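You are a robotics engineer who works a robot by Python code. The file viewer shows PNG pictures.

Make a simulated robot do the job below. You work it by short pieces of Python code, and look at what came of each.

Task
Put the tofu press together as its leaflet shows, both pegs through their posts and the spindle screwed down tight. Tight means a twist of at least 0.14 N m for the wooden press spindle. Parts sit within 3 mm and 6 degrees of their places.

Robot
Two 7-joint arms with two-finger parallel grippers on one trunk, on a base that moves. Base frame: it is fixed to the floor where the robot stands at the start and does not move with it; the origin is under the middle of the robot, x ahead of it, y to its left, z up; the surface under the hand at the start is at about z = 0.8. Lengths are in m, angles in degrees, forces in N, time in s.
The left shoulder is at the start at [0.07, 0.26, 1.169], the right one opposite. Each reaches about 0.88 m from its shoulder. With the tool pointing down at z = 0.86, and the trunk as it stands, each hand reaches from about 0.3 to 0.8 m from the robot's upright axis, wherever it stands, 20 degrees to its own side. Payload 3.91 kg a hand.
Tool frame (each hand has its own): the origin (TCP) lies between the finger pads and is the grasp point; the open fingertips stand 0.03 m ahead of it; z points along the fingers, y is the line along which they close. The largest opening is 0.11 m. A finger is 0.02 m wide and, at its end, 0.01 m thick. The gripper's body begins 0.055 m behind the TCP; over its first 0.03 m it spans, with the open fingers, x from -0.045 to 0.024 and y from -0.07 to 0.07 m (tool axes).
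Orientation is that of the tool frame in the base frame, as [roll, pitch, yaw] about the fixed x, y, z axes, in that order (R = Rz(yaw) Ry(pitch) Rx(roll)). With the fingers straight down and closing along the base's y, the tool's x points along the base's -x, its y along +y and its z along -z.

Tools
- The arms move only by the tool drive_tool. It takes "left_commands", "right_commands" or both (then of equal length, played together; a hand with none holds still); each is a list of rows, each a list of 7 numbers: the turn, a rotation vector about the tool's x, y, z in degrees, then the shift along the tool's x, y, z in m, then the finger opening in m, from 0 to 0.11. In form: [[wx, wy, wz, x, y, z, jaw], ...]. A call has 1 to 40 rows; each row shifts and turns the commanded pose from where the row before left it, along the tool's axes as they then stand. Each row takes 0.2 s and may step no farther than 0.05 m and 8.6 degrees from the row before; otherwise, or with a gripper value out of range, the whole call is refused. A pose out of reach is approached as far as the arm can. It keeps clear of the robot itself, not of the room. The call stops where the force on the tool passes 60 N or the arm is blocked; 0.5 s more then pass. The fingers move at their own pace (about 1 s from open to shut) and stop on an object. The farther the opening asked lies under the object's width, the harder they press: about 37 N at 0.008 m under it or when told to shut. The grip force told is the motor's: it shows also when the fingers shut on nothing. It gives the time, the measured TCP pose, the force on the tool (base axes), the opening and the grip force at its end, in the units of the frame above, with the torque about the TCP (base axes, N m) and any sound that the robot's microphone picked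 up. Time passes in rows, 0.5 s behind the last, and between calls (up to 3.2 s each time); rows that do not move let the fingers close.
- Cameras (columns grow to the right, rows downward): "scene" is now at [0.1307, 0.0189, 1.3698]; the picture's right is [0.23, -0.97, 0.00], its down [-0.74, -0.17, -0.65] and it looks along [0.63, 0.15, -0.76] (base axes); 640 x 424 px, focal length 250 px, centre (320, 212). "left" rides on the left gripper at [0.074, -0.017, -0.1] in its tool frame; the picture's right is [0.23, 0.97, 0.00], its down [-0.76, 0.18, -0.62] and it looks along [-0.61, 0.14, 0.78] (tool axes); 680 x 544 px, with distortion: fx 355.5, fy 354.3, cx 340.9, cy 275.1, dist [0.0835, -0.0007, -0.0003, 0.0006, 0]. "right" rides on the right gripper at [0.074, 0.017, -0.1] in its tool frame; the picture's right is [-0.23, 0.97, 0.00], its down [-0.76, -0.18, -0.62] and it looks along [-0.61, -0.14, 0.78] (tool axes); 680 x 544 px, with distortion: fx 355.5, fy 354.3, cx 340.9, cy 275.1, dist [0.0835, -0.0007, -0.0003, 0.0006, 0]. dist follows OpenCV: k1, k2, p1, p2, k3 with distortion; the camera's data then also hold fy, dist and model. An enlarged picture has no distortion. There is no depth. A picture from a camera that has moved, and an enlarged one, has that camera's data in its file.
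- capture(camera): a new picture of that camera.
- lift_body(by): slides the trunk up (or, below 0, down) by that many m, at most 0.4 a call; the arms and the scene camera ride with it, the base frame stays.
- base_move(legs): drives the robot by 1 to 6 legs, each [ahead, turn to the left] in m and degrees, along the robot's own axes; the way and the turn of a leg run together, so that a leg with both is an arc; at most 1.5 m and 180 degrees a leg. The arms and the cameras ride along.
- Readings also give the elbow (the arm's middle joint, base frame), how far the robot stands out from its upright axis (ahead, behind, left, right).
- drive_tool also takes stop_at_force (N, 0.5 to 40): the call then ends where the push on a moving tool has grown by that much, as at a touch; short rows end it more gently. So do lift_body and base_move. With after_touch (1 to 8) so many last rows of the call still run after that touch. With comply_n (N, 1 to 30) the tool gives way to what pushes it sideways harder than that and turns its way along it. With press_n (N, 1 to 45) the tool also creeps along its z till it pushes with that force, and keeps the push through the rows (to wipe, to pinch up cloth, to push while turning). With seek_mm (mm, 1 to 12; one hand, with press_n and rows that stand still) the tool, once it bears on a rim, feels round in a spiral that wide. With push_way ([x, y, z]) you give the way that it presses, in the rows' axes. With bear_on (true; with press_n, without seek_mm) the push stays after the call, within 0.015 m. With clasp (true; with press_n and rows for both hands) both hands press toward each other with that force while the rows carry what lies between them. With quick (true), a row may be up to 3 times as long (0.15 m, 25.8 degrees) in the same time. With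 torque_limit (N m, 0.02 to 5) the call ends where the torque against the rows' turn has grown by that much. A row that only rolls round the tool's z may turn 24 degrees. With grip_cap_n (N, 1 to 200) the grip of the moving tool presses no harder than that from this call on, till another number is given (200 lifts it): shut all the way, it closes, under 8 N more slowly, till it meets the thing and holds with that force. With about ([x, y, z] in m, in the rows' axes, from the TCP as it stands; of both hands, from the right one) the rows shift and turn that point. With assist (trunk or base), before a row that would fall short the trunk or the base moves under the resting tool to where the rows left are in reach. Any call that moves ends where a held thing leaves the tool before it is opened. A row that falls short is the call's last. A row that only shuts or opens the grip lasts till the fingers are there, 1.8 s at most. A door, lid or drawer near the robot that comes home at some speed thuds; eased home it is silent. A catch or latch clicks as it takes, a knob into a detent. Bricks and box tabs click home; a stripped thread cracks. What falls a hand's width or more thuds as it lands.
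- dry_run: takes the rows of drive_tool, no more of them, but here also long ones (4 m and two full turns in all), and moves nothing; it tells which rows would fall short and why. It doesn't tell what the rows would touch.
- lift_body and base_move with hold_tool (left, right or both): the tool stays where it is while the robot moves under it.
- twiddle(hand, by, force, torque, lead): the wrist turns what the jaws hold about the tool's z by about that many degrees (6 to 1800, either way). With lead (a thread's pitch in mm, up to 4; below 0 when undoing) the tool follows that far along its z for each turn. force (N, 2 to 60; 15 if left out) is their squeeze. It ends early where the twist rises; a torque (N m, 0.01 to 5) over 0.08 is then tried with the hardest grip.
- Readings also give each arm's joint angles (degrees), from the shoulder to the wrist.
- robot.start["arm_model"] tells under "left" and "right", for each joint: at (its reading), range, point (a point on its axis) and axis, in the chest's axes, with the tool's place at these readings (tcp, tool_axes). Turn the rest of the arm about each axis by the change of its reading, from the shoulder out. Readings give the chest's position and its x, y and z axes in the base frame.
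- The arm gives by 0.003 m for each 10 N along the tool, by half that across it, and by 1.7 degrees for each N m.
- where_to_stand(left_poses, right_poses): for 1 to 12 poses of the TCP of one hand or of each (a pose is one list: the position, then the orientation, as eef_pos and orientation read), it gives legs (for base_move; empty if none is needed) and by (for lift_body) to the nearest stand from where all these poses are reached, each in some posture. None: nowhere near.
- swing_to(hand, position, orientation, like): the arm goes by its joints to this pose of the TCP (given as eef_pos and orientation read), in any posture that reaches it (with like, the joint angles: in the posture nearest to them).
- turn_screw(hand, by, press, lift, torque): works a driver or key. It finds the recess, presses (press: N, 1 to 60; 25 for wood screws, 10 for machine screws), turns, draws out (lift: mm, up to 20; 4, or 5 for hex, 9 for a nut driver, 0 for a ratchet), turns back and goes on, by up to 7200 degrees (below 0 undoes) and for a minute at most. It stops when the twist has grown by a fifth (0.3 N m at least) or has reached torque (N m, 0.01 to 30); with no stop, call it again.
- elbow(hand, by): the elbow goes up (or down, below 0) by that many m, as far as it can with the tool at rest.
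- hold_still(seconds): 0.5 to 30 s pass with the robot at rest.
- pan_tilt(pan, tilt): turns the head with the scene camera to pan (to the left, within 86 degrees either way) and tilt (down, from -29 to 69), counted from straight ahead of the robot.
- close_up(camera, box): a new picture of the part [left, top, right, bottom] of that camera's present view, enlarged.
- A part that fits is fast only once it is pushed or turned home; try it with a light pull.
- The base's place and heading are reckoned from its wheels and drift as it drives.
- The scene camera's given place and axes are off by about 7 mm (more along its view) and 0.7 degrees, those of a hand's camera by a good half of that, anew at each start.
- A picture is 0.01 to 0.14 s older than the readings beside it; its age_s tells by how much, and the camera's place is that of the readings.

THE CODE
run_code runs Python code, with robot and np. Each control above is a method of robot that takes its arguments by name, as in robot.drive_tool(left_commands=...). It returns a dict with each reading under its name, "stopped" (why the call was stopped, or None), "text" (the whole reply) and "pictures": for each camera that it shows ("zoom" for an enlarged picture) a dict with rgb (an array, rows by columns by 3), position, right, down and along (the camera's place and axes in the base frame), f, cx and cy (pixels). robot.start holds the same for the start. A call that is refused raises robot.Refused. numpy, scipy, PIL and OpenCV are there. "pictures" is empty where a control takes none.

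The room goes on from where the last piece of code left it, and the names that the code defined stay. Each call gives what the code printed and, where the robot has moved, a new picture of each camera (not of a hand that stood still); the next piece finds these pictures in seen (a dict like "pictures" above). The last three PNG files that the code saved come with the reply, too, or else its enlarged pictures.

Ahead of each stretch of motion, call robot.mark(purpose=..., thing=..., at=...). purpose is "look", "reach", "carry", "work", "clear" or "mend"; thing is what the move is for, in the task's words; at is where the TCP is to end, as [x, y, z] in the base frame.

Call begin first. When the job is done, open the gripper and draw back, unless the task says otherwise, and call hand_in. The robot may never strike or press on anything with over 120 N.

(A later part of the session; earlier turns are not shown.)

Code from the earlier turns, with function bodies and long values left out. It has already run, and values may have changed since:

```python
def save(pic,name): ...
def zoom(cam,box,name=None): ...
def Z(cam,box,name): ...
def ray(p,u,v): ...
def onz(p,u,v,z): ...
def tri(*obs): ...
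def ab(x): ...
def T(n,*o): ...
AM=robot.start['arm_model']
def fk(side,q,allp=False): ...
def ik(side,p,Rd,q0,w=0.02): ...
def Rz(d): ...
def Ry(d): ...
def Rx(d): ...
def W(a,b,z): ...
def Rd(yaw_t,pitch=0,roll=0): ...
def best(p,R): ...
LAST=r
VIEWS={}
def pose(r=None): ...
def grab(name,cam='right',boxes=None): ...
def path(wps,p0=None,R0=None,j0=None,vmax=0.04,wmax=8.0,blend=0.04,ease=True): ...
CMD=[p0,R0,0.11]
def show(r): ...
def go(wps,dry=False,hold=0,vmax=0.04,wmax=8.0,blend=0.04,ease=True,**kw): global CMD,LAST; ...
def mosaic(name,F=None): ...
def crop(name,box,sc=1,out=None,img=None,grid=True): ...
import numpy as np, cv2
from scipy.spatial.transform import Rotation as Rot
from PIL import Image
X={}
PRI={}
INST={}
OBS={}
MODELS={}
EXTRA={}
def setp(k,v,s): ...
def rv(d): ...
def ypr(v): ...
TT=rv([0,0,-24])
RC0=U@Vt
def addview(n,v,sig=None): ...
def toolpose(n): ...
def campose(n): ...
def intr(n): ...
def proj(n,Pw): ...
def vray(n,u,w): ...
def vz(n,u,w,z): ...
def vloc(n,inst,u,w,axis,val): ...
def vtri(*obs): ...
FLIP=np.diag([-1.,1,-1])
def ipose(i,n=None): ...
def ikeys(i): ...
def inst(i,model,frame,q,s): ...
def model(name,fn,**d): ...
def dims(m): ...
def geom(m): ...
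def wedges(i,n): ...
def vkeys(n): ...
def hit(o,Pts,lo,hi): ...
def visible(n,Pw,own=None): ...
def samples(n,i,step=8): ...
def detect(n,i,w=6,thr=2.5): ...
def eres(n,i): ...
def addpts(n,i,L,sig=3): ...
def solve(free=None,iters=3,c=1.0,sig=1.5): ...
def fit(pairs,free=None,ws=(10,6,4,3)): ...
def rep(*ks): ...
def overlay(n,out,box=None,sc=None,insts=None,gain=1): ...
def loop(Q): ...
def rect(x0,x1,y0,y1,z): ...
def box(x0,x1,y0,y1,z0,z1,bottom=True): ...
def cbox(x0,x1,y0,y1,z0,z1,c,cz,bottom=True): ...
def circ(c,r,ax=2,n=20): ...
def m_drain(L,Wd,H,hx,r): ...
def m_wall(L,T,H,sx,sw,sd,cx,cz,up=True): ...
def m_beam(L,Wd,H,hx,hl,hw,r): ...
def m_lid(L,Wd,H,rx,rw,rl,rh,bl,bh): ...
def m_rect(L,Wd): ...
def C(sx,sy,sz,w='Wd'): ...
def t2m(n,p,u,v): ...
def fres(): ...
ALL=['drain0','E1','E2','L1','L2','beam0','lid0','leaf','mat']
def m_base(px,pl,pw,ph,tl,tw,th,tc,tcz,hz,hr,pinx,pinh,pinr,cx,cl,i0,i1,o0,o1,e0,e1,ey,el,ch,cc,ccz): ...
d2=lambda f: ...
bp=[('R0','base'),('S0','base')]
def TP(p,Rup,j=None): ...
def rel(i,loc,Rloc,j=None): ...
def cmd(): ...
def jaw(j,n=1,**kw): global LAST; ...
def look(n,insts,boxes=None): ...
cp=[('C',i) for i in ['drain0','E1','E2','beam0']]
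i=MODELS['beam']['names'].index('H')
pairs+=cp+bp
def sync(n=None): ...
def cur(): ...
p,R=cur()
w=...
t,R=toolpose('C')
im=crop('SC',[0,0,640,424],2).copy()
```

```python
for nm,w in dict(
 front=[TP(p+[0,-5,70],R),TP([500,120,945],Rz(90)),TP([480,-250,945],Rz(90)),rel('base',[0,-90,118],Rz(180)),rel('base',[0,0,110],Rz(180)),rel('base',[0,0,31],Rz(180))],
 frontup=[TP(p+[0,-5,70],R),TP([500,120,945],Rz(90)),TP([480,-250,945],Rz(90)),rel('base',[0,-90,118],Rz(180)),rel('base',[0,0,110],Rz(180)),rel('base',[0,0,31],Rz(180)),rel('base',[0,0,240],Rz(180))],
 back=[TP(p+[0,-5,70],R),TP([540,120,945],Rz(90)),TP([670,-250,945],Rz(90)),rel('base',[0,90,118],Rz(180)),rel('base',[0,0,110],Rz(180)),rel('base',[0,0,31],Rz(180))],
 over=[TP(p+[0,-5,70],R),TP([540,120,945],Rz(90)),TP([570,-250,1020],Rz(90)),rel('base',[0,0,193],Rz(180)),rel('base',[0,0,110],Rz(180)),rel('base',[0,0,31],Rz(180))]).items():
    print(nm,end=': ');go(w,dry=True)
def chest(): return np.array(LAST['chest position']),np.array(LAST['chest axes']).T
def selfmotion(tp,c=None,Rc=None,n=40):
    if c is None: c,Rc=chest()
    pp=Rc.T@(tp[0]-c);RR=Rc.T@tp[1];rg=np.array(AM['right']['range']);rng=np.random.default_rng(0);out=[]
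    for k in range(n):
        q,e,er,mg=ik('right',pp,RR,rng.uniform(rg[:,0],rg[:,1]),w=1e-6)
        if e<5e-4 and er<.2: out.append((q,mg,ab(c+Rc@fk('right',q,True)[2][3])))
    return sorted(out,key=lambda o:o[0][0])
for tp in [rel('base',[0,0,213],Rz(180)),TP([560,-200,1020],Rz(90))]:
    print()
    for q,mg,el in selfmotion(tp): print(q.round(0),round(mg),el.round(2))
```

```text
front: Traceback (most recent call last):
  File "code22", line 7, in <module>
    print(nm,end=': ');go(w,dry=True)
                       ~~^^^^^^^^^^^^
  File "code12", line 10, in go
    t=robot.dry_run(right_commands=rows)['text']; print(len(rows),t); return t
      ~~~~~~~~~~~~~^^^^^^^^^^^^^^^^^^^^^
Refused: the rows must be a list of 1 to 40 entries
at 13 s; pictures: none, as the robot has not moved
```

```python
p,R=cur()
for nm,w in dict(
 front=[TP(p+[0,-5,70],R),TP([500,120,945],Rz(90)),TP([480,-250,945],Rz(90)),rel('base',[0,-90,118],Rz(180)),rel('base',[0,0,110],Rz(180)),rel('base',[0,0,31],Rz(180))],
 frontup=[TP(p+[0,-5,70],R),TP([500,120,945],Rz(90)),TP([480,-250,945],Rz(90)),rel('base',[0,-90,118],Rz(180)),rel('base',[0,0,110],Rz(180)),rel('base',[0,0,31],Rz(180)),rel('base',[0,0,240],Rz(180))],
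 back=[TP(p+[0,-5,70],R),TP([540,120,945],Rz(90)),TP([670,-250,945],Rz(90)),rel('base',[0,90,118],Rz(180)),rel('base',[0,0,110],Rz(180)),rel('base',[0,0,31],Rz(180))],
 over=[TP(p+[0,-5,70],R),TP([540,120,945],Rz(90)),TP([570,-250,1020],Rz(90)),rel('base',[0,0,193],Rz(180)),rel('base',[0,0,110],Rz(180)),rel('base',[0,0,31],Rz(180))]).items():
    print(nm,end=': ');go(w,dry=True)
def chest(): return np.array(LAST['chest position']),np.array(LAST['chest axes']).T
def selfmotion(tp,c=None,Rc=None,n=40):
    if c is None: c,Rc=chest()
    pp=Rc.T@(tp[0]-c);RR=Rc.T@tp[1];rg=np.array(AM['right']['range']);rng=np.random.default_rng(0);out=[]
    for k in range(n):
        q,e,er,mg=ik('right',pp,RR,rng.uniform(rg[:,0],rg[:,1]),w=1e-6)
        if e<5e-4 and er<.2: out.append((q,mg,ab(c+Rc@fk('right',q,True)[2][3])))
    return sorted(out,key=lambda o:o[0][0])
for tp in [rel('base',[0,0,213],Rz(180)),TP([560,-200,1020],Rz(90))]:
    print()
    for q,mg,el in selfmotion(tp): print(q.round(0),round(mg),el.round(2))
```

```text
front: 24 right hand would fall short: row 10, 11, 12, 13, 14, 15 (row 10: joint 3, 4 at its end (1 is at the shoulder); short by 0.009 m and 0.0 degrees; another posture of the arm reaches the last pose; with assist the robot looks for a place from which the rows are in reach)
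frontup: 29 right hand would fall short: row 10, 11, 12, 13, 14 (row 10: joint 3, 4 at its end (1 is at the shoulder); short by 0.011 m and 0.0 degrees; another posture of the arm reaches the last pose; with assist the robot looks for a place from which the rows are in reach)
back: 24 every row is in reach
over: 24 right hand would fall short: row 15, 16, 17, 18, 19 (row 15: joint 3, 5 at its end (1 is at the shoulder); short by 0.026 m and 0.0 degrees; another posture of the arm reaches the last pose; with assist the robot looks for a place from which the rows are in reach)

[-63. 145. -79. 114.  57.  10.  61.] 2 [ 0.62 -0.26  1.43]
[-62. 145. -78. 114.  56.  10.  60.] 2 [ 0.61 -0.26  1.43]
[ -3. 127. -60. 115. -21.  14.  43.] 20 [ 0.44 -0.44  1.51]
[ 14. 122. -60. 115. -39.  12.  39.] 25 [ 0.4  -0.48  1.47]
[ 34. 116. -64. 114. -57.  10.  35.] 27 [ 0.37 -0.51  1.43]
[ 44. 114. -67. 113. -64.   8.  34.] 20 [ 0.37 -0.52  1.4 ]
[ 49. 114. -69. 113. -68.   7.  33.] 16 [ 0.36 -0.53  1.39]
[ 57. 112. -72. 112. -73.   6.  33.] 11 [ 0.36 -0.53  1.37]
[ 58. 112. -73. 112. -74.   6.  32.] 10 [ 0.36 -0.53  1.37]
[ 61. 112. -74. 112. -75.   5.  32.] 9 [ 0.36 -0.54  1.36]
[ 71. 111. -79. 112. -81.   4.  31.] 3 [ 0.35 -0.54  1.34]
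[100.  33.  93. 112.  79.   4.  64.] 5 [ 0.64 -0.24  1.35]
[110.  34.  98. 113.  65.   8.  62.] 19 [ 0.63 -0.25  1.4 ]
[113.  34. 100. 113.  62.   9.  62.] 22 [ 0.62 -0.25  1.41]
[126.  36. 105. 114.  45.  12.  58.] 30 [ 0.6  -0.28  1.46]
[127.  37. 106. 114.  43.  12.  58.] 30 [ 0.59 -0.28  1.46]
[150.  43. 114. 115.  13.  15.  51.] 20 [ 0.52 -0.35  1.52]
[164.  48. 118. 116.  -5.  15.  47.] 6 [ 0.48 -0.4   1.52]
[164.  48. 118. 116.  -5.  15.  47.] 6 [ 0.48 -0.4   1.52]
[170.  50. 119. 115. -12.  15.  45.] 0 [ 0.46 -0.42  1.52]

[-61. 107.  49. 140. -76.  -4.  92.] 4 [ 0.55 -0.43  1.35]
[-48. 111.  31. 140. -67.  -5.  91.] 4 [ 0.55 -0.41  1.38]
[-44. 115.  22. 140. -61.  -6.  91.] 4 [ 0.55 -0.4   1.4 ]
[-43. 116.  21. 140. -59.  -6.  91.] 4 [ 0.55 -0.4   1.41]
[-40. 120.  14. 140. -53.  -7.  90.] 4 [ 0.55 -0.39  1.43]
[-40. 144. -13. 139. -17.  -8.  86.] 3 [ 0.57 -0.27  1.51]
[-39. 125.   7. 139. -46.  -7.  89.] 5 [ 0.56 -0.37  1.45]
[ 94.  -8.  99. 141.  82.  -4.  76.] 2 [0.59 0.03 1.32]
[ 94.  -8.  99. 141.  81.  -4.  76.] 3 [0.59 0.03 1.32]
[ 102.   76. -108.  141.  -84.   -3.   92.] 0 [ 0.54 -0.43  1.31]
[ 102.   76. -108.  141.  -84.   -3.   92.] 0 [ 0.54 -0.43  1.31]
[ 106.   76. -113.  141.  -82.   -3.   92.] 2 [ 0.54 -0.43  1.32]
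[110.  -3. 118. 140.  57.  -6.  78.] 4 [ 0.59 -0.01  1.42]
[ 110.   75. -118.  141.  -80.   -4.   92.] 3 [ 0.55 -0.43  1.33]
[117.   2. 127. 139.  45.  -7.  79.] 5 [ 0.59 -0.04  1.45]
[118.   2. 129. 139.  43.  -7.  80.] 5 [ 0.59 -0.04  1.46]
[124.   8. 137. 139.  31.  -8.  81.] 5 [ 0.59 -0.08  1.49]
[124.   8. 137. 139.  31.  -8.  81.] 5 [ 0.59 -0.08  1.49]
[ 124.   72. -138.  140.  -73.   -5.   92.] 4 [ 0.55 -0.42  1.36]
[130.  15. 146. 139.  17.  -8.  82.] 1 [ 0.58 -0.13  1.51]
[130.  15. 146. 139.  17.  -8.  82.] 1 [ 0.58 -0.14  1.51]
[130.  16. 146. 139.  16.  -8.  83.] 1 [ 0.58 -0.14  1.51]
at 13 s; pictures: scene
```

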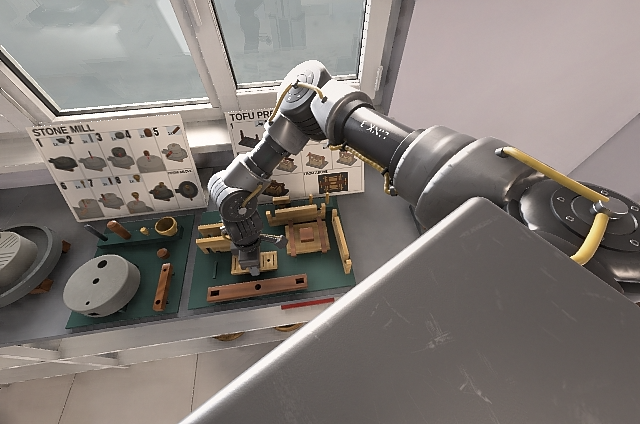

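```python
for a_,z_,zb in [(670,945,110),(670,980,150),(670,1020,193),(700,1020,193),(640,945,110)]:
    out=[TP(p+[0,-5,70],R),TP([560,100,z_],Rz(90)),TP([a_,-200,z_],Rz(90)),TP([a_,-380,z_],Rz(90)),rel('base',[0,0,zb],Rz(180))]
    for nm,w in dict(up=out+[rel('base',[0,0,240],Rz(180))],downup=out+[rel('base',[0,0,75],Rz(180)),rel('base',[0,0,240],Rz(180))],ret=out+[rel('base',[0,0,31],Rz(180))]+out[::-1][:4]).items():
        print(a_,z_,nm,end=': ');go(w,dry=True,vmax=0.048)
```

```text
670 945 up: 21 every row is in reach
670 945 downup: 22 every row is in reach
670 945 ret: 34 every row is in reach
670 980 up: 20 every row is in reach
670 980 downup: 23 every row is in reach
670 980 ret: 36 every row is in reach
670 1020 up: 20 right hand would fall short: row 15, 16, 17, 18, 19, 20 (row 15: joint 3, 5 at its end (1 is at the shoulder); short by 0.005 m and 0.0 degrees; another posture of the arm reaches the last pose; with assist the robot looks for a place from which the rows are in reach)
670 1020 downup: 25 right hand would fall short: row 15, 16, 17, 18, 24 (row 15: joint 3, 5 at its end (1 is at the shoulder); short by 0.008 m and 0.0 degrees; another posture of the arm reaches the last pose; with assist the robot looks for a place from which the rows are in reach)
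670 1020 ret: 39 right hand would fall short: row 15, 16, 17, 18, 25 (row 15: joint 3, 5 at its end (1 is at the shoulder); short by 0.013 m and 0.0 degrees; another posture of the arm reaches the last pose; with assist the robot looks for a place from which the rows are in reach)
700 1020 up: 21 right hand would fall short: row 17, 18, 19, 20, 21 (row 17: joint 3, 5 at its end (1 is at the shoulder); short by 0.037 m and 0.0 degrees; another posture of the arm reaches the last pose; with assist the robot looks for a place from which the rows are in reach)
700 1020 downup: 25 right hand would fall short: row 16, 17, 18, 19, 24, 25 (row 16: joint 3, 5 at its end (1 is at the shoulder); short by 0.027 m and 0.0 degrees; another posture of the arm reaches the last pose; with assist the robot looks for a place from which the rows are in reach)
700 1020 ret: 40 right hand would fall short: row 16, 17, 18, 19 (row 16: joint 3, 5 at its end (1 is at the shoulder); short by 0.023 m and 0.0 degrees; another posture of the arm reaches the last pose; with assist the robot looks for a place from which the rows are in reach)
640 945 up: 20 every row is in reach
640 945 downup: 21 every row is in reach
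640 945 ret: 33 every row is in reach
at 13 s; pictures: scene
```

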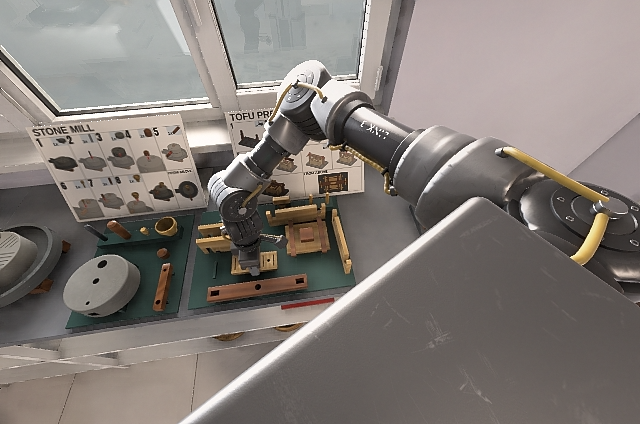

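```python
def m_blk(L,Wd,H): return box(-L/2,L/2,-Wd/2,Wd/2,0,H)
print(vtri(('A',410,82),('SA',851,586)),vtri(('A',583,132),('SA',750,598)),vtri(('A',860,212),('SA',576,616)))
model('pegbox',m_blk,L=(10,1),Wd=(10,1),H=(76,1));inst('pegA_','pegbox','world',[708,2,810,-90,0,0],1);inst('pegB_','pegbox','world',[708,-52,810,-90,0,0],1)
model('holder',m_blk,L=(90,1),Wd=(42,1),H=(30,1));inst('holder','holder','world',[708,-25,810,-90,0,0],1)
model('spbox',m_blk,L=(56,1),Wd=(44,1),H=(80,1));inst('sp_','spbox','world',[708,98,810,-90,0,0],1)
model('plate',m_blk,L=(270,1),Wd=(180,1),H=(20,1));inst('plate','plate','base',[0,0,-20,0,0,0],1)
def surf(lo,hi,st=4):
    g=[np.linspace(a,b,max(2,int((b-a)/st)+1)) for a,b in zip(lo,hi)];G=np.stack(np.meshgrid(*g,indexing='ij'),-1).reshape(-1,3)
    return G[(np.isclose(G,lo)|np.isclose(G,hi)).any(1)]
BODY=np.concatenate([surf([-45,-70,-125],[24,70,-55],5),surf([-48,-48,-240],[48,48,-125],10)])
CAMP=np.concatenate([surf([-12.5]*3,[12.5]*3)@RC0.T+[82.5,19,-111],surf([30,5,-130],[75,25,-108])])
def fingers(g):
    F=np.concatenate([surf([-10,g,0],[10,g+10,28],2.5),surf([-11,g,-45],[11,g+16,0],3),surf([-14,g+3,-55],[14,g+19,-44])]);return np.concatenate([F,F*[1,-1,1]])
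def dist(Pw,i):
    t,R=ipose(i);L=(Pw-t)@R;B=geom(INST[i]['model'])[1];m=1e9
    lo,hi=B[:,0].min(0),B[:,1].max(0);d0=np.linalg.norm(np.maximum(np.maximum(lo-L,L-hi),0),axis=1)
    if d0.min()>40: return d0.min()
    L=L[d0<41]
    for lo,hi in B:
        q=np.maximum(lo-L,L-hi);m=min(m,(np.linalg.norm(np.maximum(q,0),axis=1)+np.minimum(q.max(1),0)).min())
    return m
def clear(wps,statics,held=None,skip=0,lim=30,**kw):
    rows,_=path(wps,**kw);p=TT@CMD[0]*1000;R=TT@CMD[1];out={}
    if held:
        q=X['p_'+held];HP=(np.concatenate([surf(lo,hi) for lo,hi in geom(INST[held]['model'])[1]])@ypr(q[3:]).T+q[:3])@FLIP
    for k,r in enumerate(rows):
        for f in (1/3,2/3,1):
            pp=p+R@np.array(r[3:6])*1000*f;RR=R@rv(np.array(r[:3])*f)
            if k<skip: continue
            for nm,Q in [('body',BODY),('cam',CAMP),('fing',fingers(max(r[6],LAST['right_opening'] if held else 0)*500))]+([('held',HP)] if held else []):
                Pw=Q@RR.T+pp
                for i in statics:
                    d=dist(Pw,i)
                    if d<out.get((nm,i),(lim,0))[0]: out[(nm,i)]=(d,k+f)
        p,R=pp,RR
    print('clear(%d rows):'%len(rows),'; '.join('%s-%s %.1f @%.1f'%(*k,*v) for k,v in sorted(out.items(),key=lambda x:x[1][0])))
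    return min([v[0] for v in out.values()]+[lim])
def held(i,src,n,sig=[2,.7,2,.7,2,1.5]):
    t,R=ipose(src);p,Rt=toolpose(n);Rt=Rt@FLIP;e=Rot.from_matrix(Rt.T@R).as_euler('ZYX',degrees=True);q=np.r_[Rt.T@(t-p),e];print('in hand before grip',q.round(2))
    q[1]=0;q[3]=np.round(q[3]/90)*90;inst(i,INST[src]['model'],'hand',q,sig)
held('drainH','drain0','C')
STAT=['E1','E2','L1','L2','beam0','lid0','leaf','mat','base','plate','pegA_','pegB_','sp_','holder']
p,R=cur()
w=[TP(p+[-2,-5,85],R),TP([560,100,950],Rz(90)),TP([660,-200,950],Rz(90)),TP([665,-445,945],Rz(89)),rel('base',[0,0,105],Rz(180))]
m=clear(w,STAT,'drainH',skip=3);go(w,dry=True)
```

```text
(array([700.255 , -48.2595, 880.9244]), [1.08, 1.08]) (array([699.5145,   6.2259, 881.0082]), [1.1, 1.1]) (array([697.729 ,  98.5669, 883.9641]), [1.31, 1.31])
in hand before grip [  1.99   0.93 -31.16 179.93   0.17  -0.02]
clear(22 rows): 
22 every row is in reach
at 13 s; pictures: scene
```

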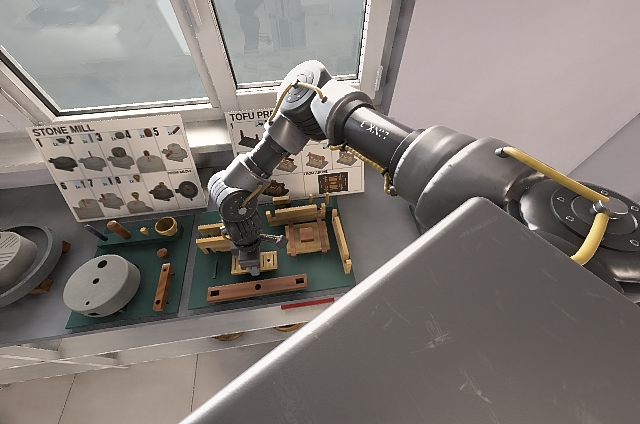

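```python
X['p_pegA_'][:2]=[699.5,6.2];X['p_pegB_'][:2]=[700.3,-48.3];X['p_holder'][:2]=[700,-21];X['p_sp_'][:2]=[698,98.5]
w[-1]=rel('base',[2,0,95],Rz(180))
robot.mark(purpose='carry',thing='drain board',at=rel('base',[2,0,31],Rz(180))[0].tolist())
go(w,hold=1)
look('D',['base','drainH'])
overlay('D','a.png',[0,0,2272,1391])
```

```text
stop None | t 18.4 ab [ 0.571  -0.4597  0.9183] ypr [88.6 -0.1  0.1] F(ab) [ 0.4 -0.4  0.8] T [ 0.01 -0.    0.  ] open 0.0547 36.7 q [95.0, 107.4, -117.7, 103.9, -68.1, -6.8, 25.5]
   > right joints allow a turn about the tool's z of: [150.0, -200.0]
   err mm [-0.8  0.3 -3.5] deg [0.1  0.1  0.01]
a.png D box [0, 0, 2272, 1391] scale 0.528
at 18 s; pictures: scene, right, a.png
```

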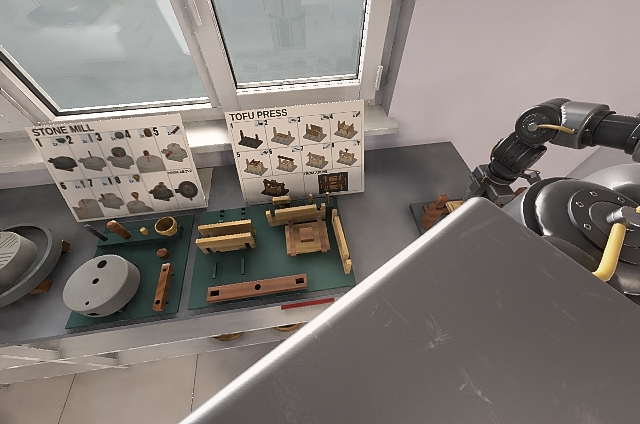

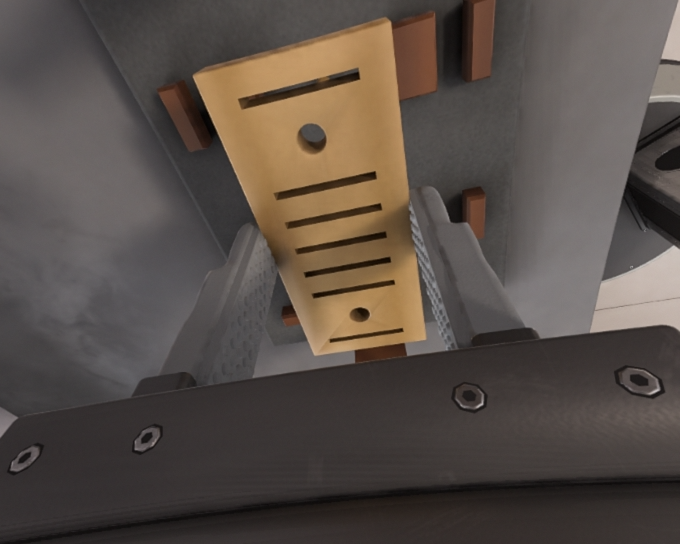

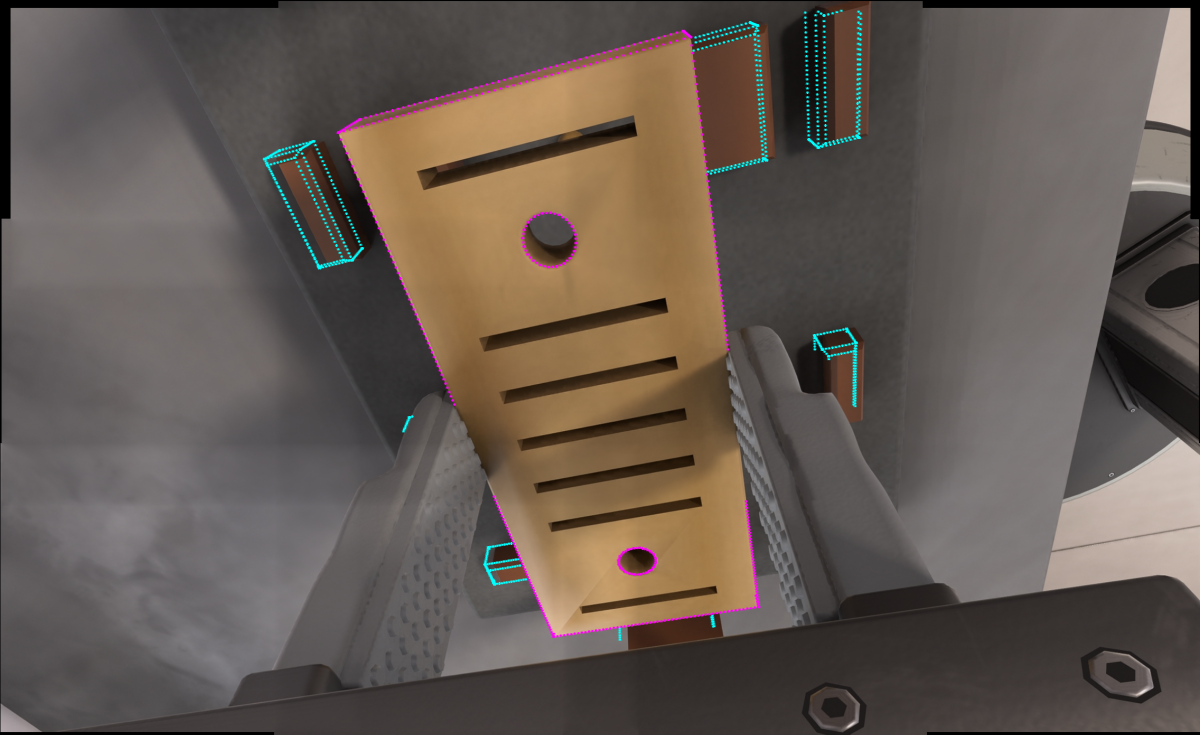

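```python
# detach the start views of the base: they keep its shape only
inst('base0','base','world',X['p_base'],[15,15,10,5,.02,.02])
for n in ['R0','S0']:
    VIEWS[n]['inst']=[('base0' if i=='base' else i) for i in VIEWS[n]['inst']];OBS[(n,'base0')]=OBS.pop((n,'base'))
pairs=[(n,'base0' if i=='base' else i) for n,i in pairs]
X['p_base'][0]-=2.4
fit([('D','base'),('D','drainH')],['p_base','p_drainH'],ws=(10,6,4,3));rep('p_base','p_drainH')
overlay('D','a.png',[400,0,1800,1300])
def target(i,loc,Rloc=np.eye(3),ref='base'):
    """hand pose (mm, up-frame) that puts held part i at loc in ref's frame"""
    t,R=ipose(ref);q=X['p_'+i];Rp=R@Rloc;Rh=Rp@ypr(q[3:]).T;return t+R@np.array(loc,float)-Rh@q[:3],Rh
def inref(i,n,ref='base'):
    t,R=ipose(i,n);tb,Rb=ipose(ref,n);return np.r_[Rb.T@(t-tb),Rot.from_matrix(Rb.T@R).as_euler('ZYX',degrees=True)].round(2)
print(inref('drainH','D'))
```

```text
D/base:520,0.24 D/drainH:158,0.21
p_base [ 569.38 -457.54  826.12  -91.26    0.01    0.  ] +- [0.02 0.02 0.04 0.02 0.02 0.02]
p_drainH [  1.93   0.02 -31.01 180.02   0.21   0.02] +- [0.02 0.04 0.07 0.03 0.07 0.17]
a.png D box [400, 0, 1800, 1300] scale 0.692
[ 0.3   1.24 61.91 -0.16  0.3  -0.04]
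at 18 s; pictures: a.png
```

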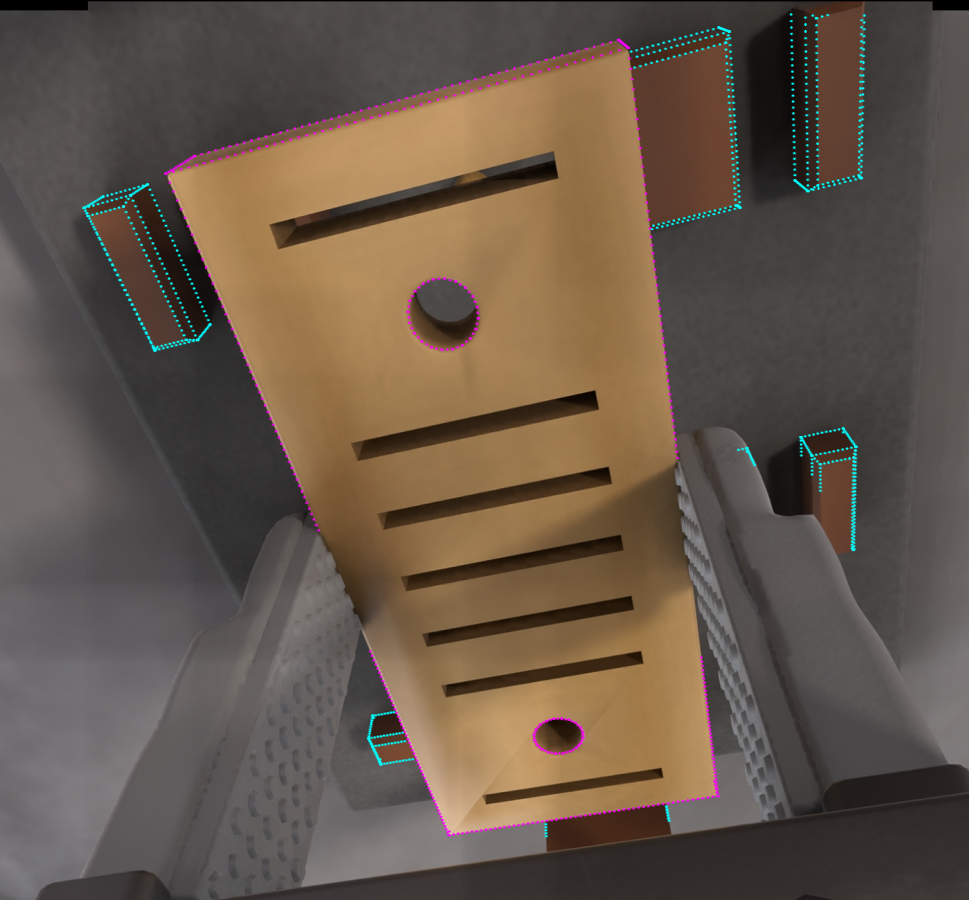

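```python
MID=[[x,y,x+200,y+160] for y in (0,125,250) for x in (80,240,400)]
sync('D')
go([TP(*target('drainH',[0,0,15]))],vmax=0.02,hold=1)
look('E',['base','drainH'],MID)
fit([('E','base'),('E','drainH')],['v_E'],ws=(10,6,4,3));rep('v_E')
print(inref('drainH','E'))
overlay('E','a.png')
```

```text
stop None | t 19.6 ab [ 0.5701 -0.4597  0.8734] ypr [88.6 -0.1  0.1] F(ab) [ 0.3  0.1 -0.6] T [ 0.01 -0.    0.  ] open 0.0547 36.9 q [93.4, 103.2, -128.8, 100.2, -55.1, -6.6, 25.0]
   > right joints allow a turn about the tool's z of: [150.0, -200.0]
   err mm [ 0.7 -0.4  1.3] deg [ 0.3   0.08 -0.12]
E/base:742,0.28 E/drainH:159,0.25
v_E [-0.72 -0.04 -1.47 -0.04  0.02  0.04] +- [0.03 0.02 0.03 0.03 0.03 0.01]
[ 0.26 -0.31 15.1  -0.13  0.23 -0.1 ]
a.png E box [45, 0, 1565, 1270] scale 0.709
at 20 s; pictures: scene, right, a.png
```

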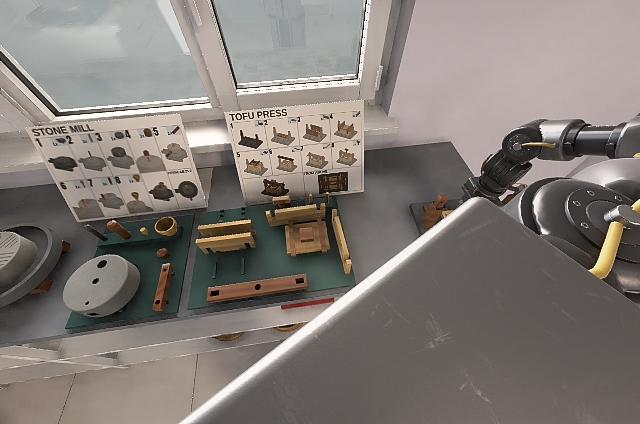

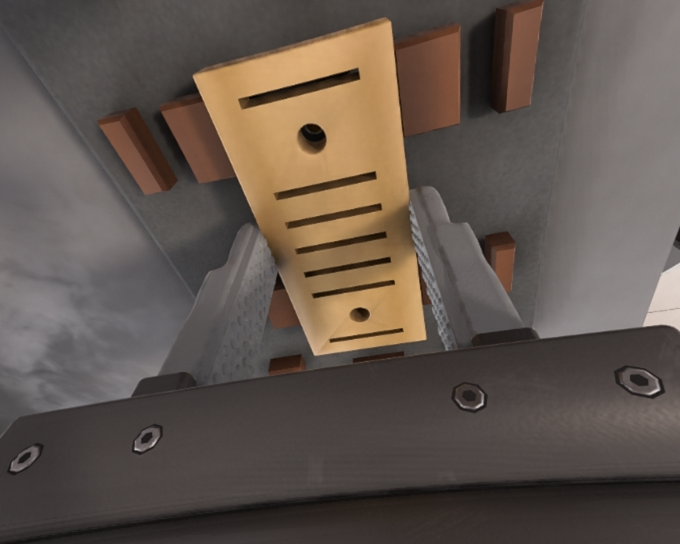

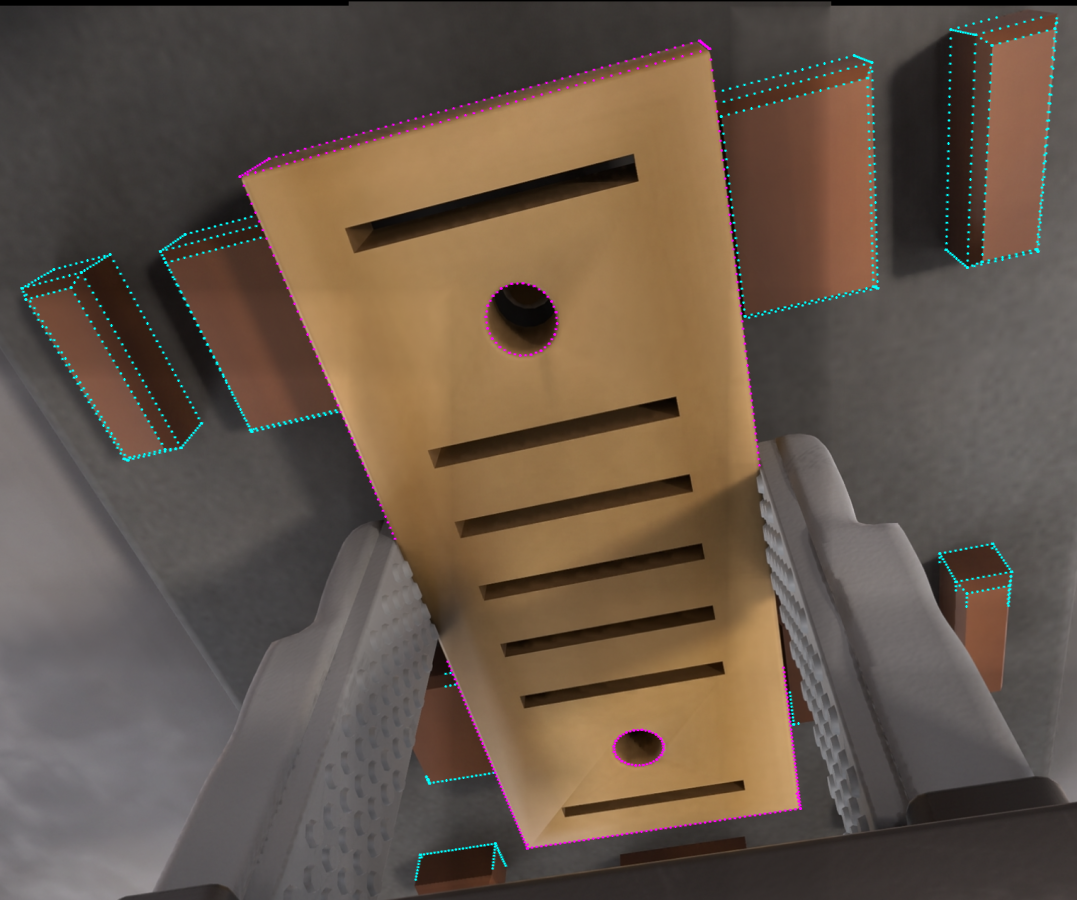

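```python
def shift(d,ref='base',j=None,dR=None):
    p,R=cur();Rb=ipose(ref)[1];return TP(p+Rb@np.array(d,float),R if dR is None else Rb@dR@Rb.T@R,j)
sync('E')
go([shift([-.25,.3,-4]),shift([-.25,.3,-17])],vmax=0.004,blend=0,ease=False,hold=2,stop_at_force=5)
look('F',['base','drainH'],MID)
fit([('F','base'),('F','drainH')],['v_F'],ws=(12,6,4,3));rep('v_F')
print(inref('drainH','F'))
overlay('F','a.png',sc=0.5)
```

```text
stop stopped in row 6 (right hand): the force on the tool changed by as much as was asked; the commanded pose now lies on the row's line, as far along as the tool got | t 21.4 ab [ 0.5694 -0.4591  0.8575] ypr [88.6 -0.1  0.1] F(ab) [-0.3  0.6  0.6] T [-0.04  0.04  0.01] open 0.0547 36.9 q [83.6, 99.7, -126.8, 99.0, -47.1, -5.1, 26.8]
   > right joints allow a turn about the tool's z of: [150.0, -200.0]
   > stopped in row 6 (right hand): the force on the tool changed by as much as was asked; the commanded pose now lies on the row's line, as far along as the tool got
   err mm [-0.   0.4  2.3] deg [ 0.07 -0.02  0.01]
F/base:877,0.27 F/drainH:157,0.50
v_F [-0.1  -0.19 -0.56 -0.01  0.02  0.03] +- [0.02 0.02 0.02 0.03 0.03 0.01]
[-0.07 -0.29  0.09 -0.17  0.22 -0.07]
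a.png F box [0, 0, 1648, 1226] scale 0.500
at 21 s; pictures: scene, right, a.png
```

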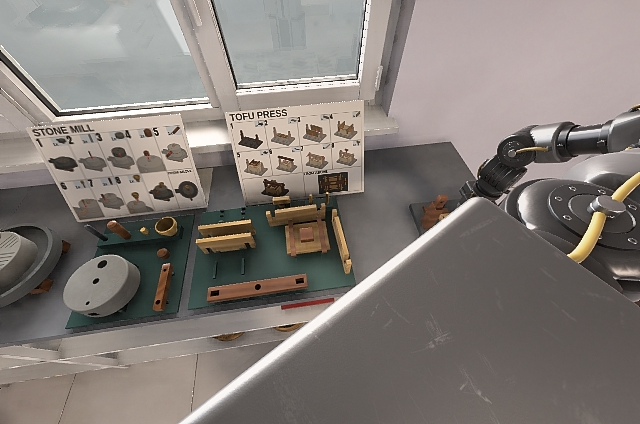

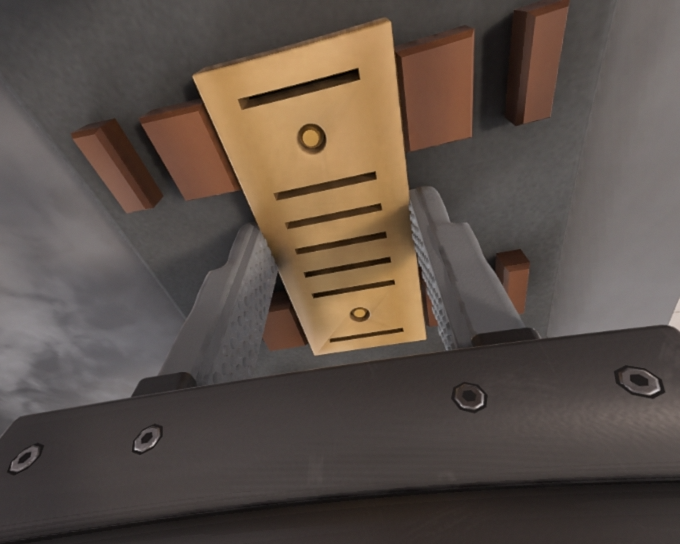

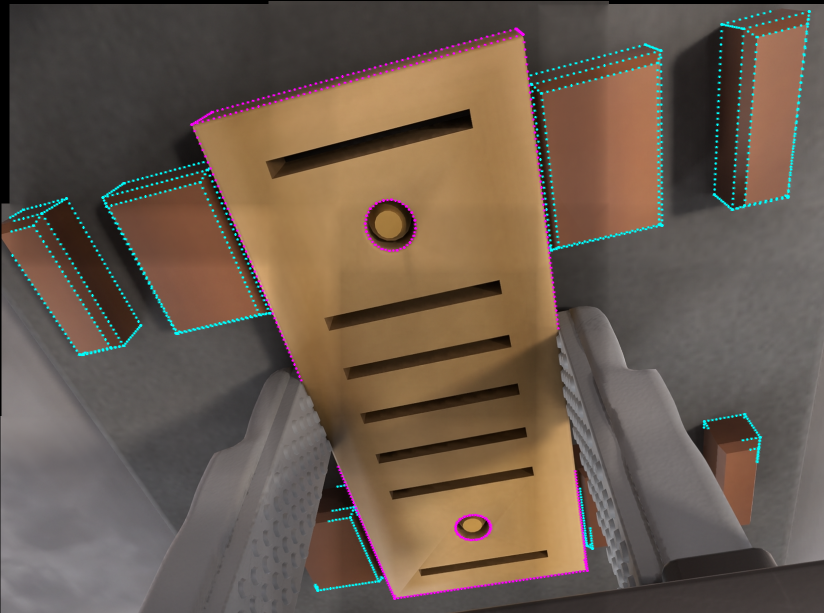

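```python
inst('drain','drain','base',[0,0,0,0,0,0],.5)
for n in 'ABCDEF': PRI['v_'+n][1][:]=[.7,.7,.7,.08,.08,.08]
_av=addview
def addview(n,v,sig=None): _av(n,v,sig or ([.7,.7,.7,.08,.08,.08] if v['cam']=='right' else None))
del OBS[('F','drainH')]
solve(iters=3,c=.6);rep('he','p_base','p_L2','p_L1','p_mat',*['v_'+n for n in 'ABCDEF'])
STAT.append('drain')
sync('F');CMD[2]=0.066
p,R=cur()
w1=[shift([-4,0,35]),rel('base',[-5,10,105],Rz(180),55),TP([655,-425,950],Rz(100),40),TP([655,-250,960],Rz(135),36),rel('L2',[10,-10,150],Rz(175),34),rel('L2',[0,0,112],Rz(180),34)]
clear(w1,STAT,skip=1);go(w1,dry=True)
w2=[rel('L2',[0,0,72],Rz(180),34),rel('L2',[0,-5,120],Rz(180)),TP([530,-190,935],Rz(100)),TP([512,-290,935],Rz(89)),rel('base',[0,-56,105],Rz(180)),rel('base',[0,-56,72],Rz(180))]
go(w1+w2,dry=True,vmax=0.048,wmax=8.5) if len(path(w1+w2,vmax=0.048,wmax=8.5)[0])<=40 else go(w1+w2,dry=True,vmax=0.07,wmax=12)
```

```text
he [ 72.26  17.67 -96.11   0.2   -0.03  -0.15] +- [0.54 0.31 1.21 0.04 0.05 0.17]
p_base [ 569.64 -457.5   826.88  -91.31    0.      0.  ] +- [0.46 0.66 1.28 0.17 0.02 0.02]
p_L2 [546.76 -65.59 810.2    3.22   0.    -0.  ] +- [0.88 0.72 1.35 0.18 0.02 0.02]
p_L1 [655.2   55.85 810.21 -87.9   -0.    -0.  ] +- [0.64 0.63 1.35 0.18 0.02 0.02]
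p_mat [578.24 141.64 810.21 -89.27  -0.    -0.  ] +- [0.52 0.61 1.34 0.18 0.02 0.02]
v_A [-0.03 -0.33 -0.06 -0.06 -0.06  0.02] +- [0.55 0.56 0.57 0.05 0.06 0.05]
v_B [ 0.25 -0.03  0.07  0.04 -0.02 -0.04] +- [0.46 0.45 0.41 0.05 0.05 0.05]
v_C [ 0.04  0.18 -0.36 -0.    0.07  0.03] +- [0.44 0.45 0.56 0.06 0.05 0.05]
v_D [ 0.32  0.13  0.67 -0.04  0.02 -0.01] +- [0.41 0.41 0.41 0.05 0.06 0.05]
v_E [-0.5   0.01 -0.8  -0.01 -0.02  0.01] +- [0.41 0.4  0.4  0.05 0.05 0.05]
v_F [ 0.16 -0.14  0.13 -0.01 -0.   -0.  ] +- [0.41 0.41 0.41 0.05 0.04 0.05]
clear(16 rows): fing-L2 17.9 @16.0; cam-base 22.0 @1.3; fing-drain 23.6 @1.3; fing-base 29.2 @1.3
16 every row is in reach
33 every row is in reach
at 21 s; pictures: scene
```

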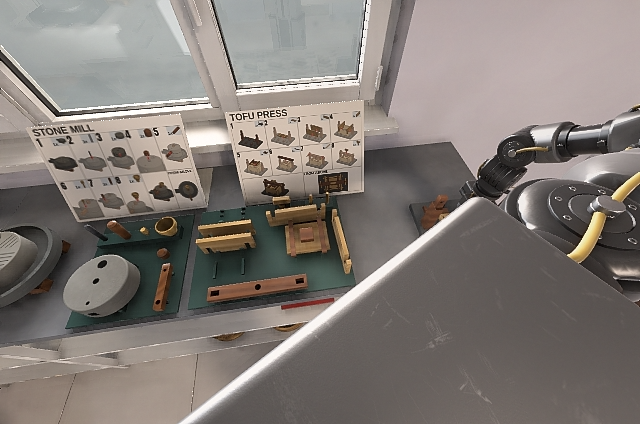

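```python
robot.mark(purpose='clear',thing='drain board',at=w1[1][0].tolist())
jaw(66)
w1[-1]=rel('L2',[0,0,125],Rz(180),36); w1[-2]=rel('L2',[15,-20,150],Rz(172),36)
w1.append(rel('L2',[0,0,74],Rz(180),36))
m=clear(w1,STAT,skip=1,vmax=0.035)
assert m>8
robot.mark(purpose='reach',thing='first long wall',at=w1[-1][0].tolist())
go(w1,vmax=0.035,hold=1)
look('G',['L2','lid0','beam0','mat'])
overlay('G','a.png',[0,0,2272,1391])
```

```text
stop None | t 21.9 ab [ 0.5695 -0.4591  0.8572] ypr [88.6 -0.1  0.1] F(ab) [ 0.1 -0.   0.3] T [-0.01 -0.01  0.  ] open 0.0662 0.0 q [83.6, 99.7, -126.9, 99.0, -47.1, -5.0, 26.8]
   > right joints allow a turn about the tool's z of: [150.0, -200.0]
clear(19 rows): fing-L2 12.0 @17.7; cam-base 19.0 @1.3; fing-drain 19.2 @1.3; fing-lid0 21.8 @19.0; fing-base 26.1 @1.3
stop None | t 26.3 ab [ 0.5461 -0.0657  0.8845] ypr [-176.7   -0.2   -0.1] F(ab) [-0.2  0.3 -0.7] T [-0.02 -0.01  0.  ] open 0.0379 0.0 q [80.6, 46.4, -114.5, 125.0, -67.0, -22.7, 10.3]
   > right joints allow a turn about the tool's z of: [160.0, -180.0]
   err mm [-0.7 -0.1  0.3] deg [0.09 0.2  0.08]
a.png G box [0, 0, 2272, 1391] scale 0.528
at 26 s; pictures: scene, right, a.png
```

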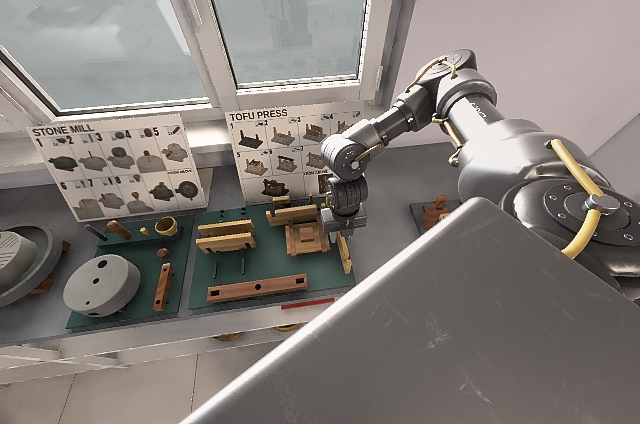

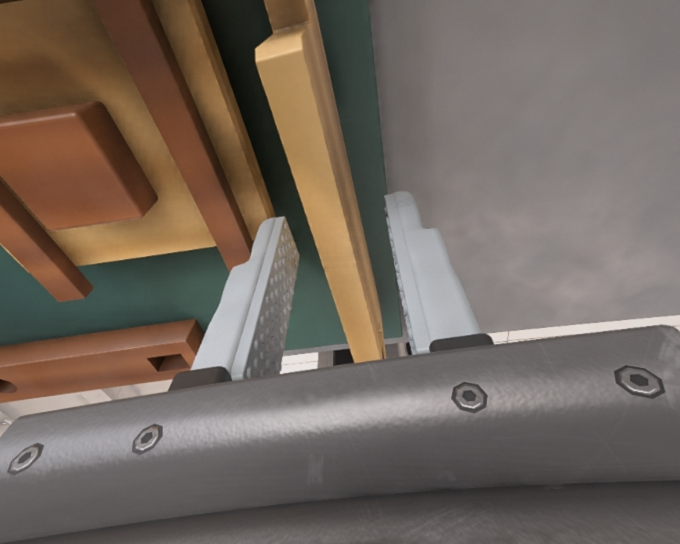

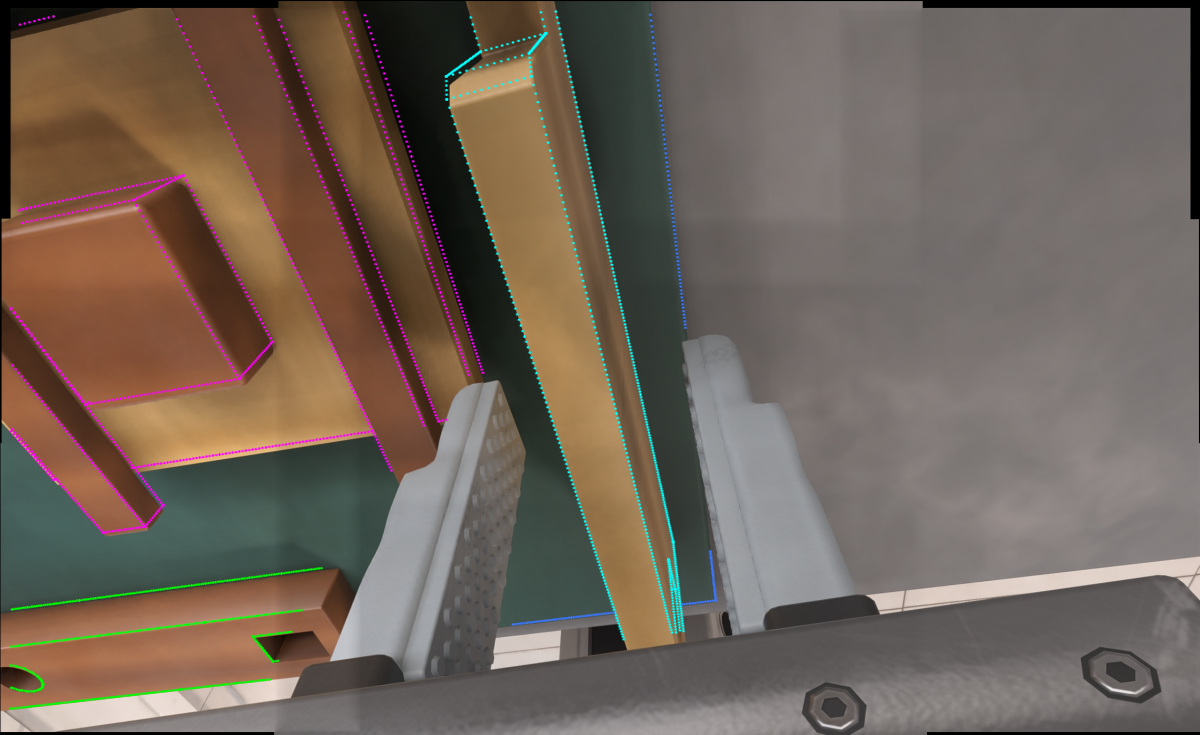

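```python
gp=[('G',i) for i in ['L2','lid0','beam0']]
fit(gp,['v_G'],ws=(14,8,5));rep('v_G')
pairs+=gp+[('D','base'),('E','base'),('F','base'),('D','drainH'),('E','drainH')]
fit(gp,ws=(8,));fit(pairs,ws=(4,3))
rep('he','v_G','p_L2','p_lid0','d_lid','d_long','p_base')
held('L2H','L2','G',[.3,.5,.3,.5,.3,.5])
overlay('G','a.png',[0,0,1500,1391])
```

```text
G/L2:193,0.53 G/lid0:243,2.04 G/beam0:59,0.97
v_G [ 0.58  0.17 -0.31 -0.01 -0.02 -0.07] +- [0.02 0.02 0.09 0.03 0.03 0.01]
G/L2:202,0.54 G/lid0:301,1.07 G/beam0:59,0.89
A/E1:33,0.25 A/E2:115,0.23 A/L1:80,0.29 A/leaf:66,0.23 A/mat:37,0.54 B/drain0:162,0.25 B/E1:187,0.25 B/E2:117,0.28 B/L1:160,0.46 B/beam0:115,0.24 B/leaf:9,0.29 B/mat:33,0.26 SA/drain0:151,0.04 SA/E1:130,0.01 SA/E2:94,0.23 SA/L1:136,0.01 SA/L2:145,0.22 SA/beam0:152,0.24 SA/lid0:307,0.50 SA/leaf:94,0.04 SA/mat:90,0.51 S0/drain0:152,0.17 S0/E1:159,0.17 S0/E2:94,0.02 S0/L1:155,0.25 S0/L2:155,0.22 S0/beam0:163,0.23 S0/lid0:337,0.49 S0/leaf:21,0.01 S0/mat:63,0.60 C/drain0:169,0.22 C/E1:38,0.24 C/E2:134,0.27 C/beam0:66,0.25 R0/base0:1017,0.21 S0/base0:689,0.03 G/L2:193,0.33 G/lid0:271,0.37 G/beam0:59,1.02 D/base:522,0.06 E/base:747,0.06 F/base:882,0.10 D/drainH:158,0.22 E/drainH:158,0.23
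he [ 72.46  17.76 -96.15   0.2   -0.04  -0.11] +- [0.47 0.25 1.19 0.04 0.05 0.15]
v_G [ 0.27  0.09 -0.2  -0.01  0.04 -0.01] +- [0.57 0.5  0.42 0.05 0.06 0.05]
p_L2 [546.5  -65.71 810.43   3.19  -0.    -0.  ] +- [0.62 0.51 1.3  0.15 0.02 0.02]
p_lid0 [579.8   31.98 822.58 -89.27  -0.1   -0.44] +- [0.44 0.45 1.3  0.16 0.09 0.09]
d_lid L=126.66 Wd=96.33 H=11.10 rx=44.94 rw=13.25 rl=123.96 rh=9.16 bl=38.87 bh=17.89
d_long L=181.96 T=11.80 H=69.89 sx=71.09 sw=12.72 sd=35.28 cx=2.32 cz=4.23
p_base [ 569.6  -457.66  826.92  -91.35    0.      0.  ] +- [0.45 0.6  1.27 0.16 0.02 0.02]
in hand before grip [ -0.62   0.17 -73.95 179.97  -0.23  -0.06]
a.png G box [0, 0, 1500, 1391] scale 0.647
at 26 s; pictures: a.png
```

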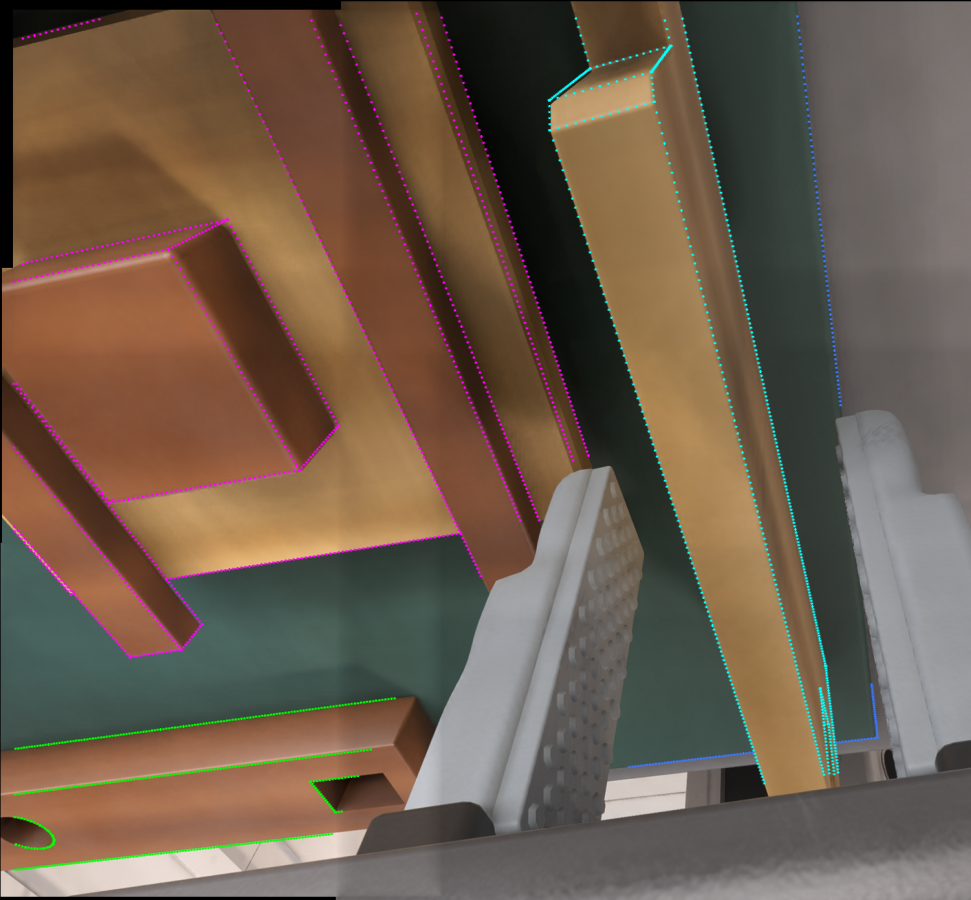

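```python
jaw(0)
sync('G')
w=[rel('L2',[0,-3,115],Rz(180)),TP([540,-110,940],Rz(160)),TP([512,-215,940],Rz(92)),TP([505,-330,940],Rz(88.7)),TP(*target('L2H',[0,-58,38])),TP(*target('L2H',[0,-56,24]))]
m=clear(w,[s for s in STAT if s!='L2'],'L2H',skip=2,vmax=0.035);t=go(w,dry=True,vmax=0.035)
if m>10 and 'every' in t:
    robot.mark(purpose='carry',thing='first long wall',at=TP(*target('L2H',[0,-56,0]))[0].tolist())
    go(w,vmax=0.035,hold=1)
    look('H',['base','drain','L2H'])
    fit([('H','base')],['v_H'],ws=(14,8,5,3));fit([('H','L2H')],['p_L2H'],ws=(8,5,3));rep('v_H','p_L2H');print(inref('L2H','H'))
    overlay('H','a.png',[0,0,2272,1391])
```

```text
stop None | t 27.0 ab [ 0.5463 -0.0657  0.8843] ypr [-176.7   -0.2   -0.1] F(ab) [ 0.1 -0.4  0.8] T [ 0.02  0.02 -0.01] open 0.011 36.9 q [80.6, 46.4, -114.5, 125.0, -67.0, -22.7, 10.3]
   > right joints allow a turn about the tool's z of: [160.0, -180.0]
clear(21 rows): held-base 12.1 @21.0; body-base 22.3 @18.3; held-plate 24.0 @21.0; held-drain 25.3 @21.0; fing-base 29.3 @17.3
21 every row is in reach
stop None | t 31.9 ab [ 0.5142 -0.4571  0.9252] ypr [88.6 -0.2 -0.3] F(ab) [ 0.3  0.4 -0.6] T [0.02 0.01 0.01] open 0.011 36.8 q [87.4, 114.4, -114.1, 114.1, -64.9, -9.6, 27.0]
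   > right joints allow a turn about the tool's z of: [140.0, -200.0]
   err mm [ 0.7 -1.   0.3] deg [-0.05 -0.24 -0.05]
H/base:740,0.05
H/L2H:85,0.39
v_H [ 0.22 -0.05 -0.69 -0.09  0.    0.17] +- [0.08 0.06 0.11 0.03 0.05 0.02]
p_L2H [ -0.52   0.11 -73.91 180.07  -0.29  -0.02] +- [0.2  0.08 0.28 0.07 0.15 0.07]
[  1.26 -55.02  23.57   0.19  -0.21   0.25]
a.png H box [0, 0, 2272, 1391] scale 0.528
at 32 s; pictures: scene, right, a.png
```

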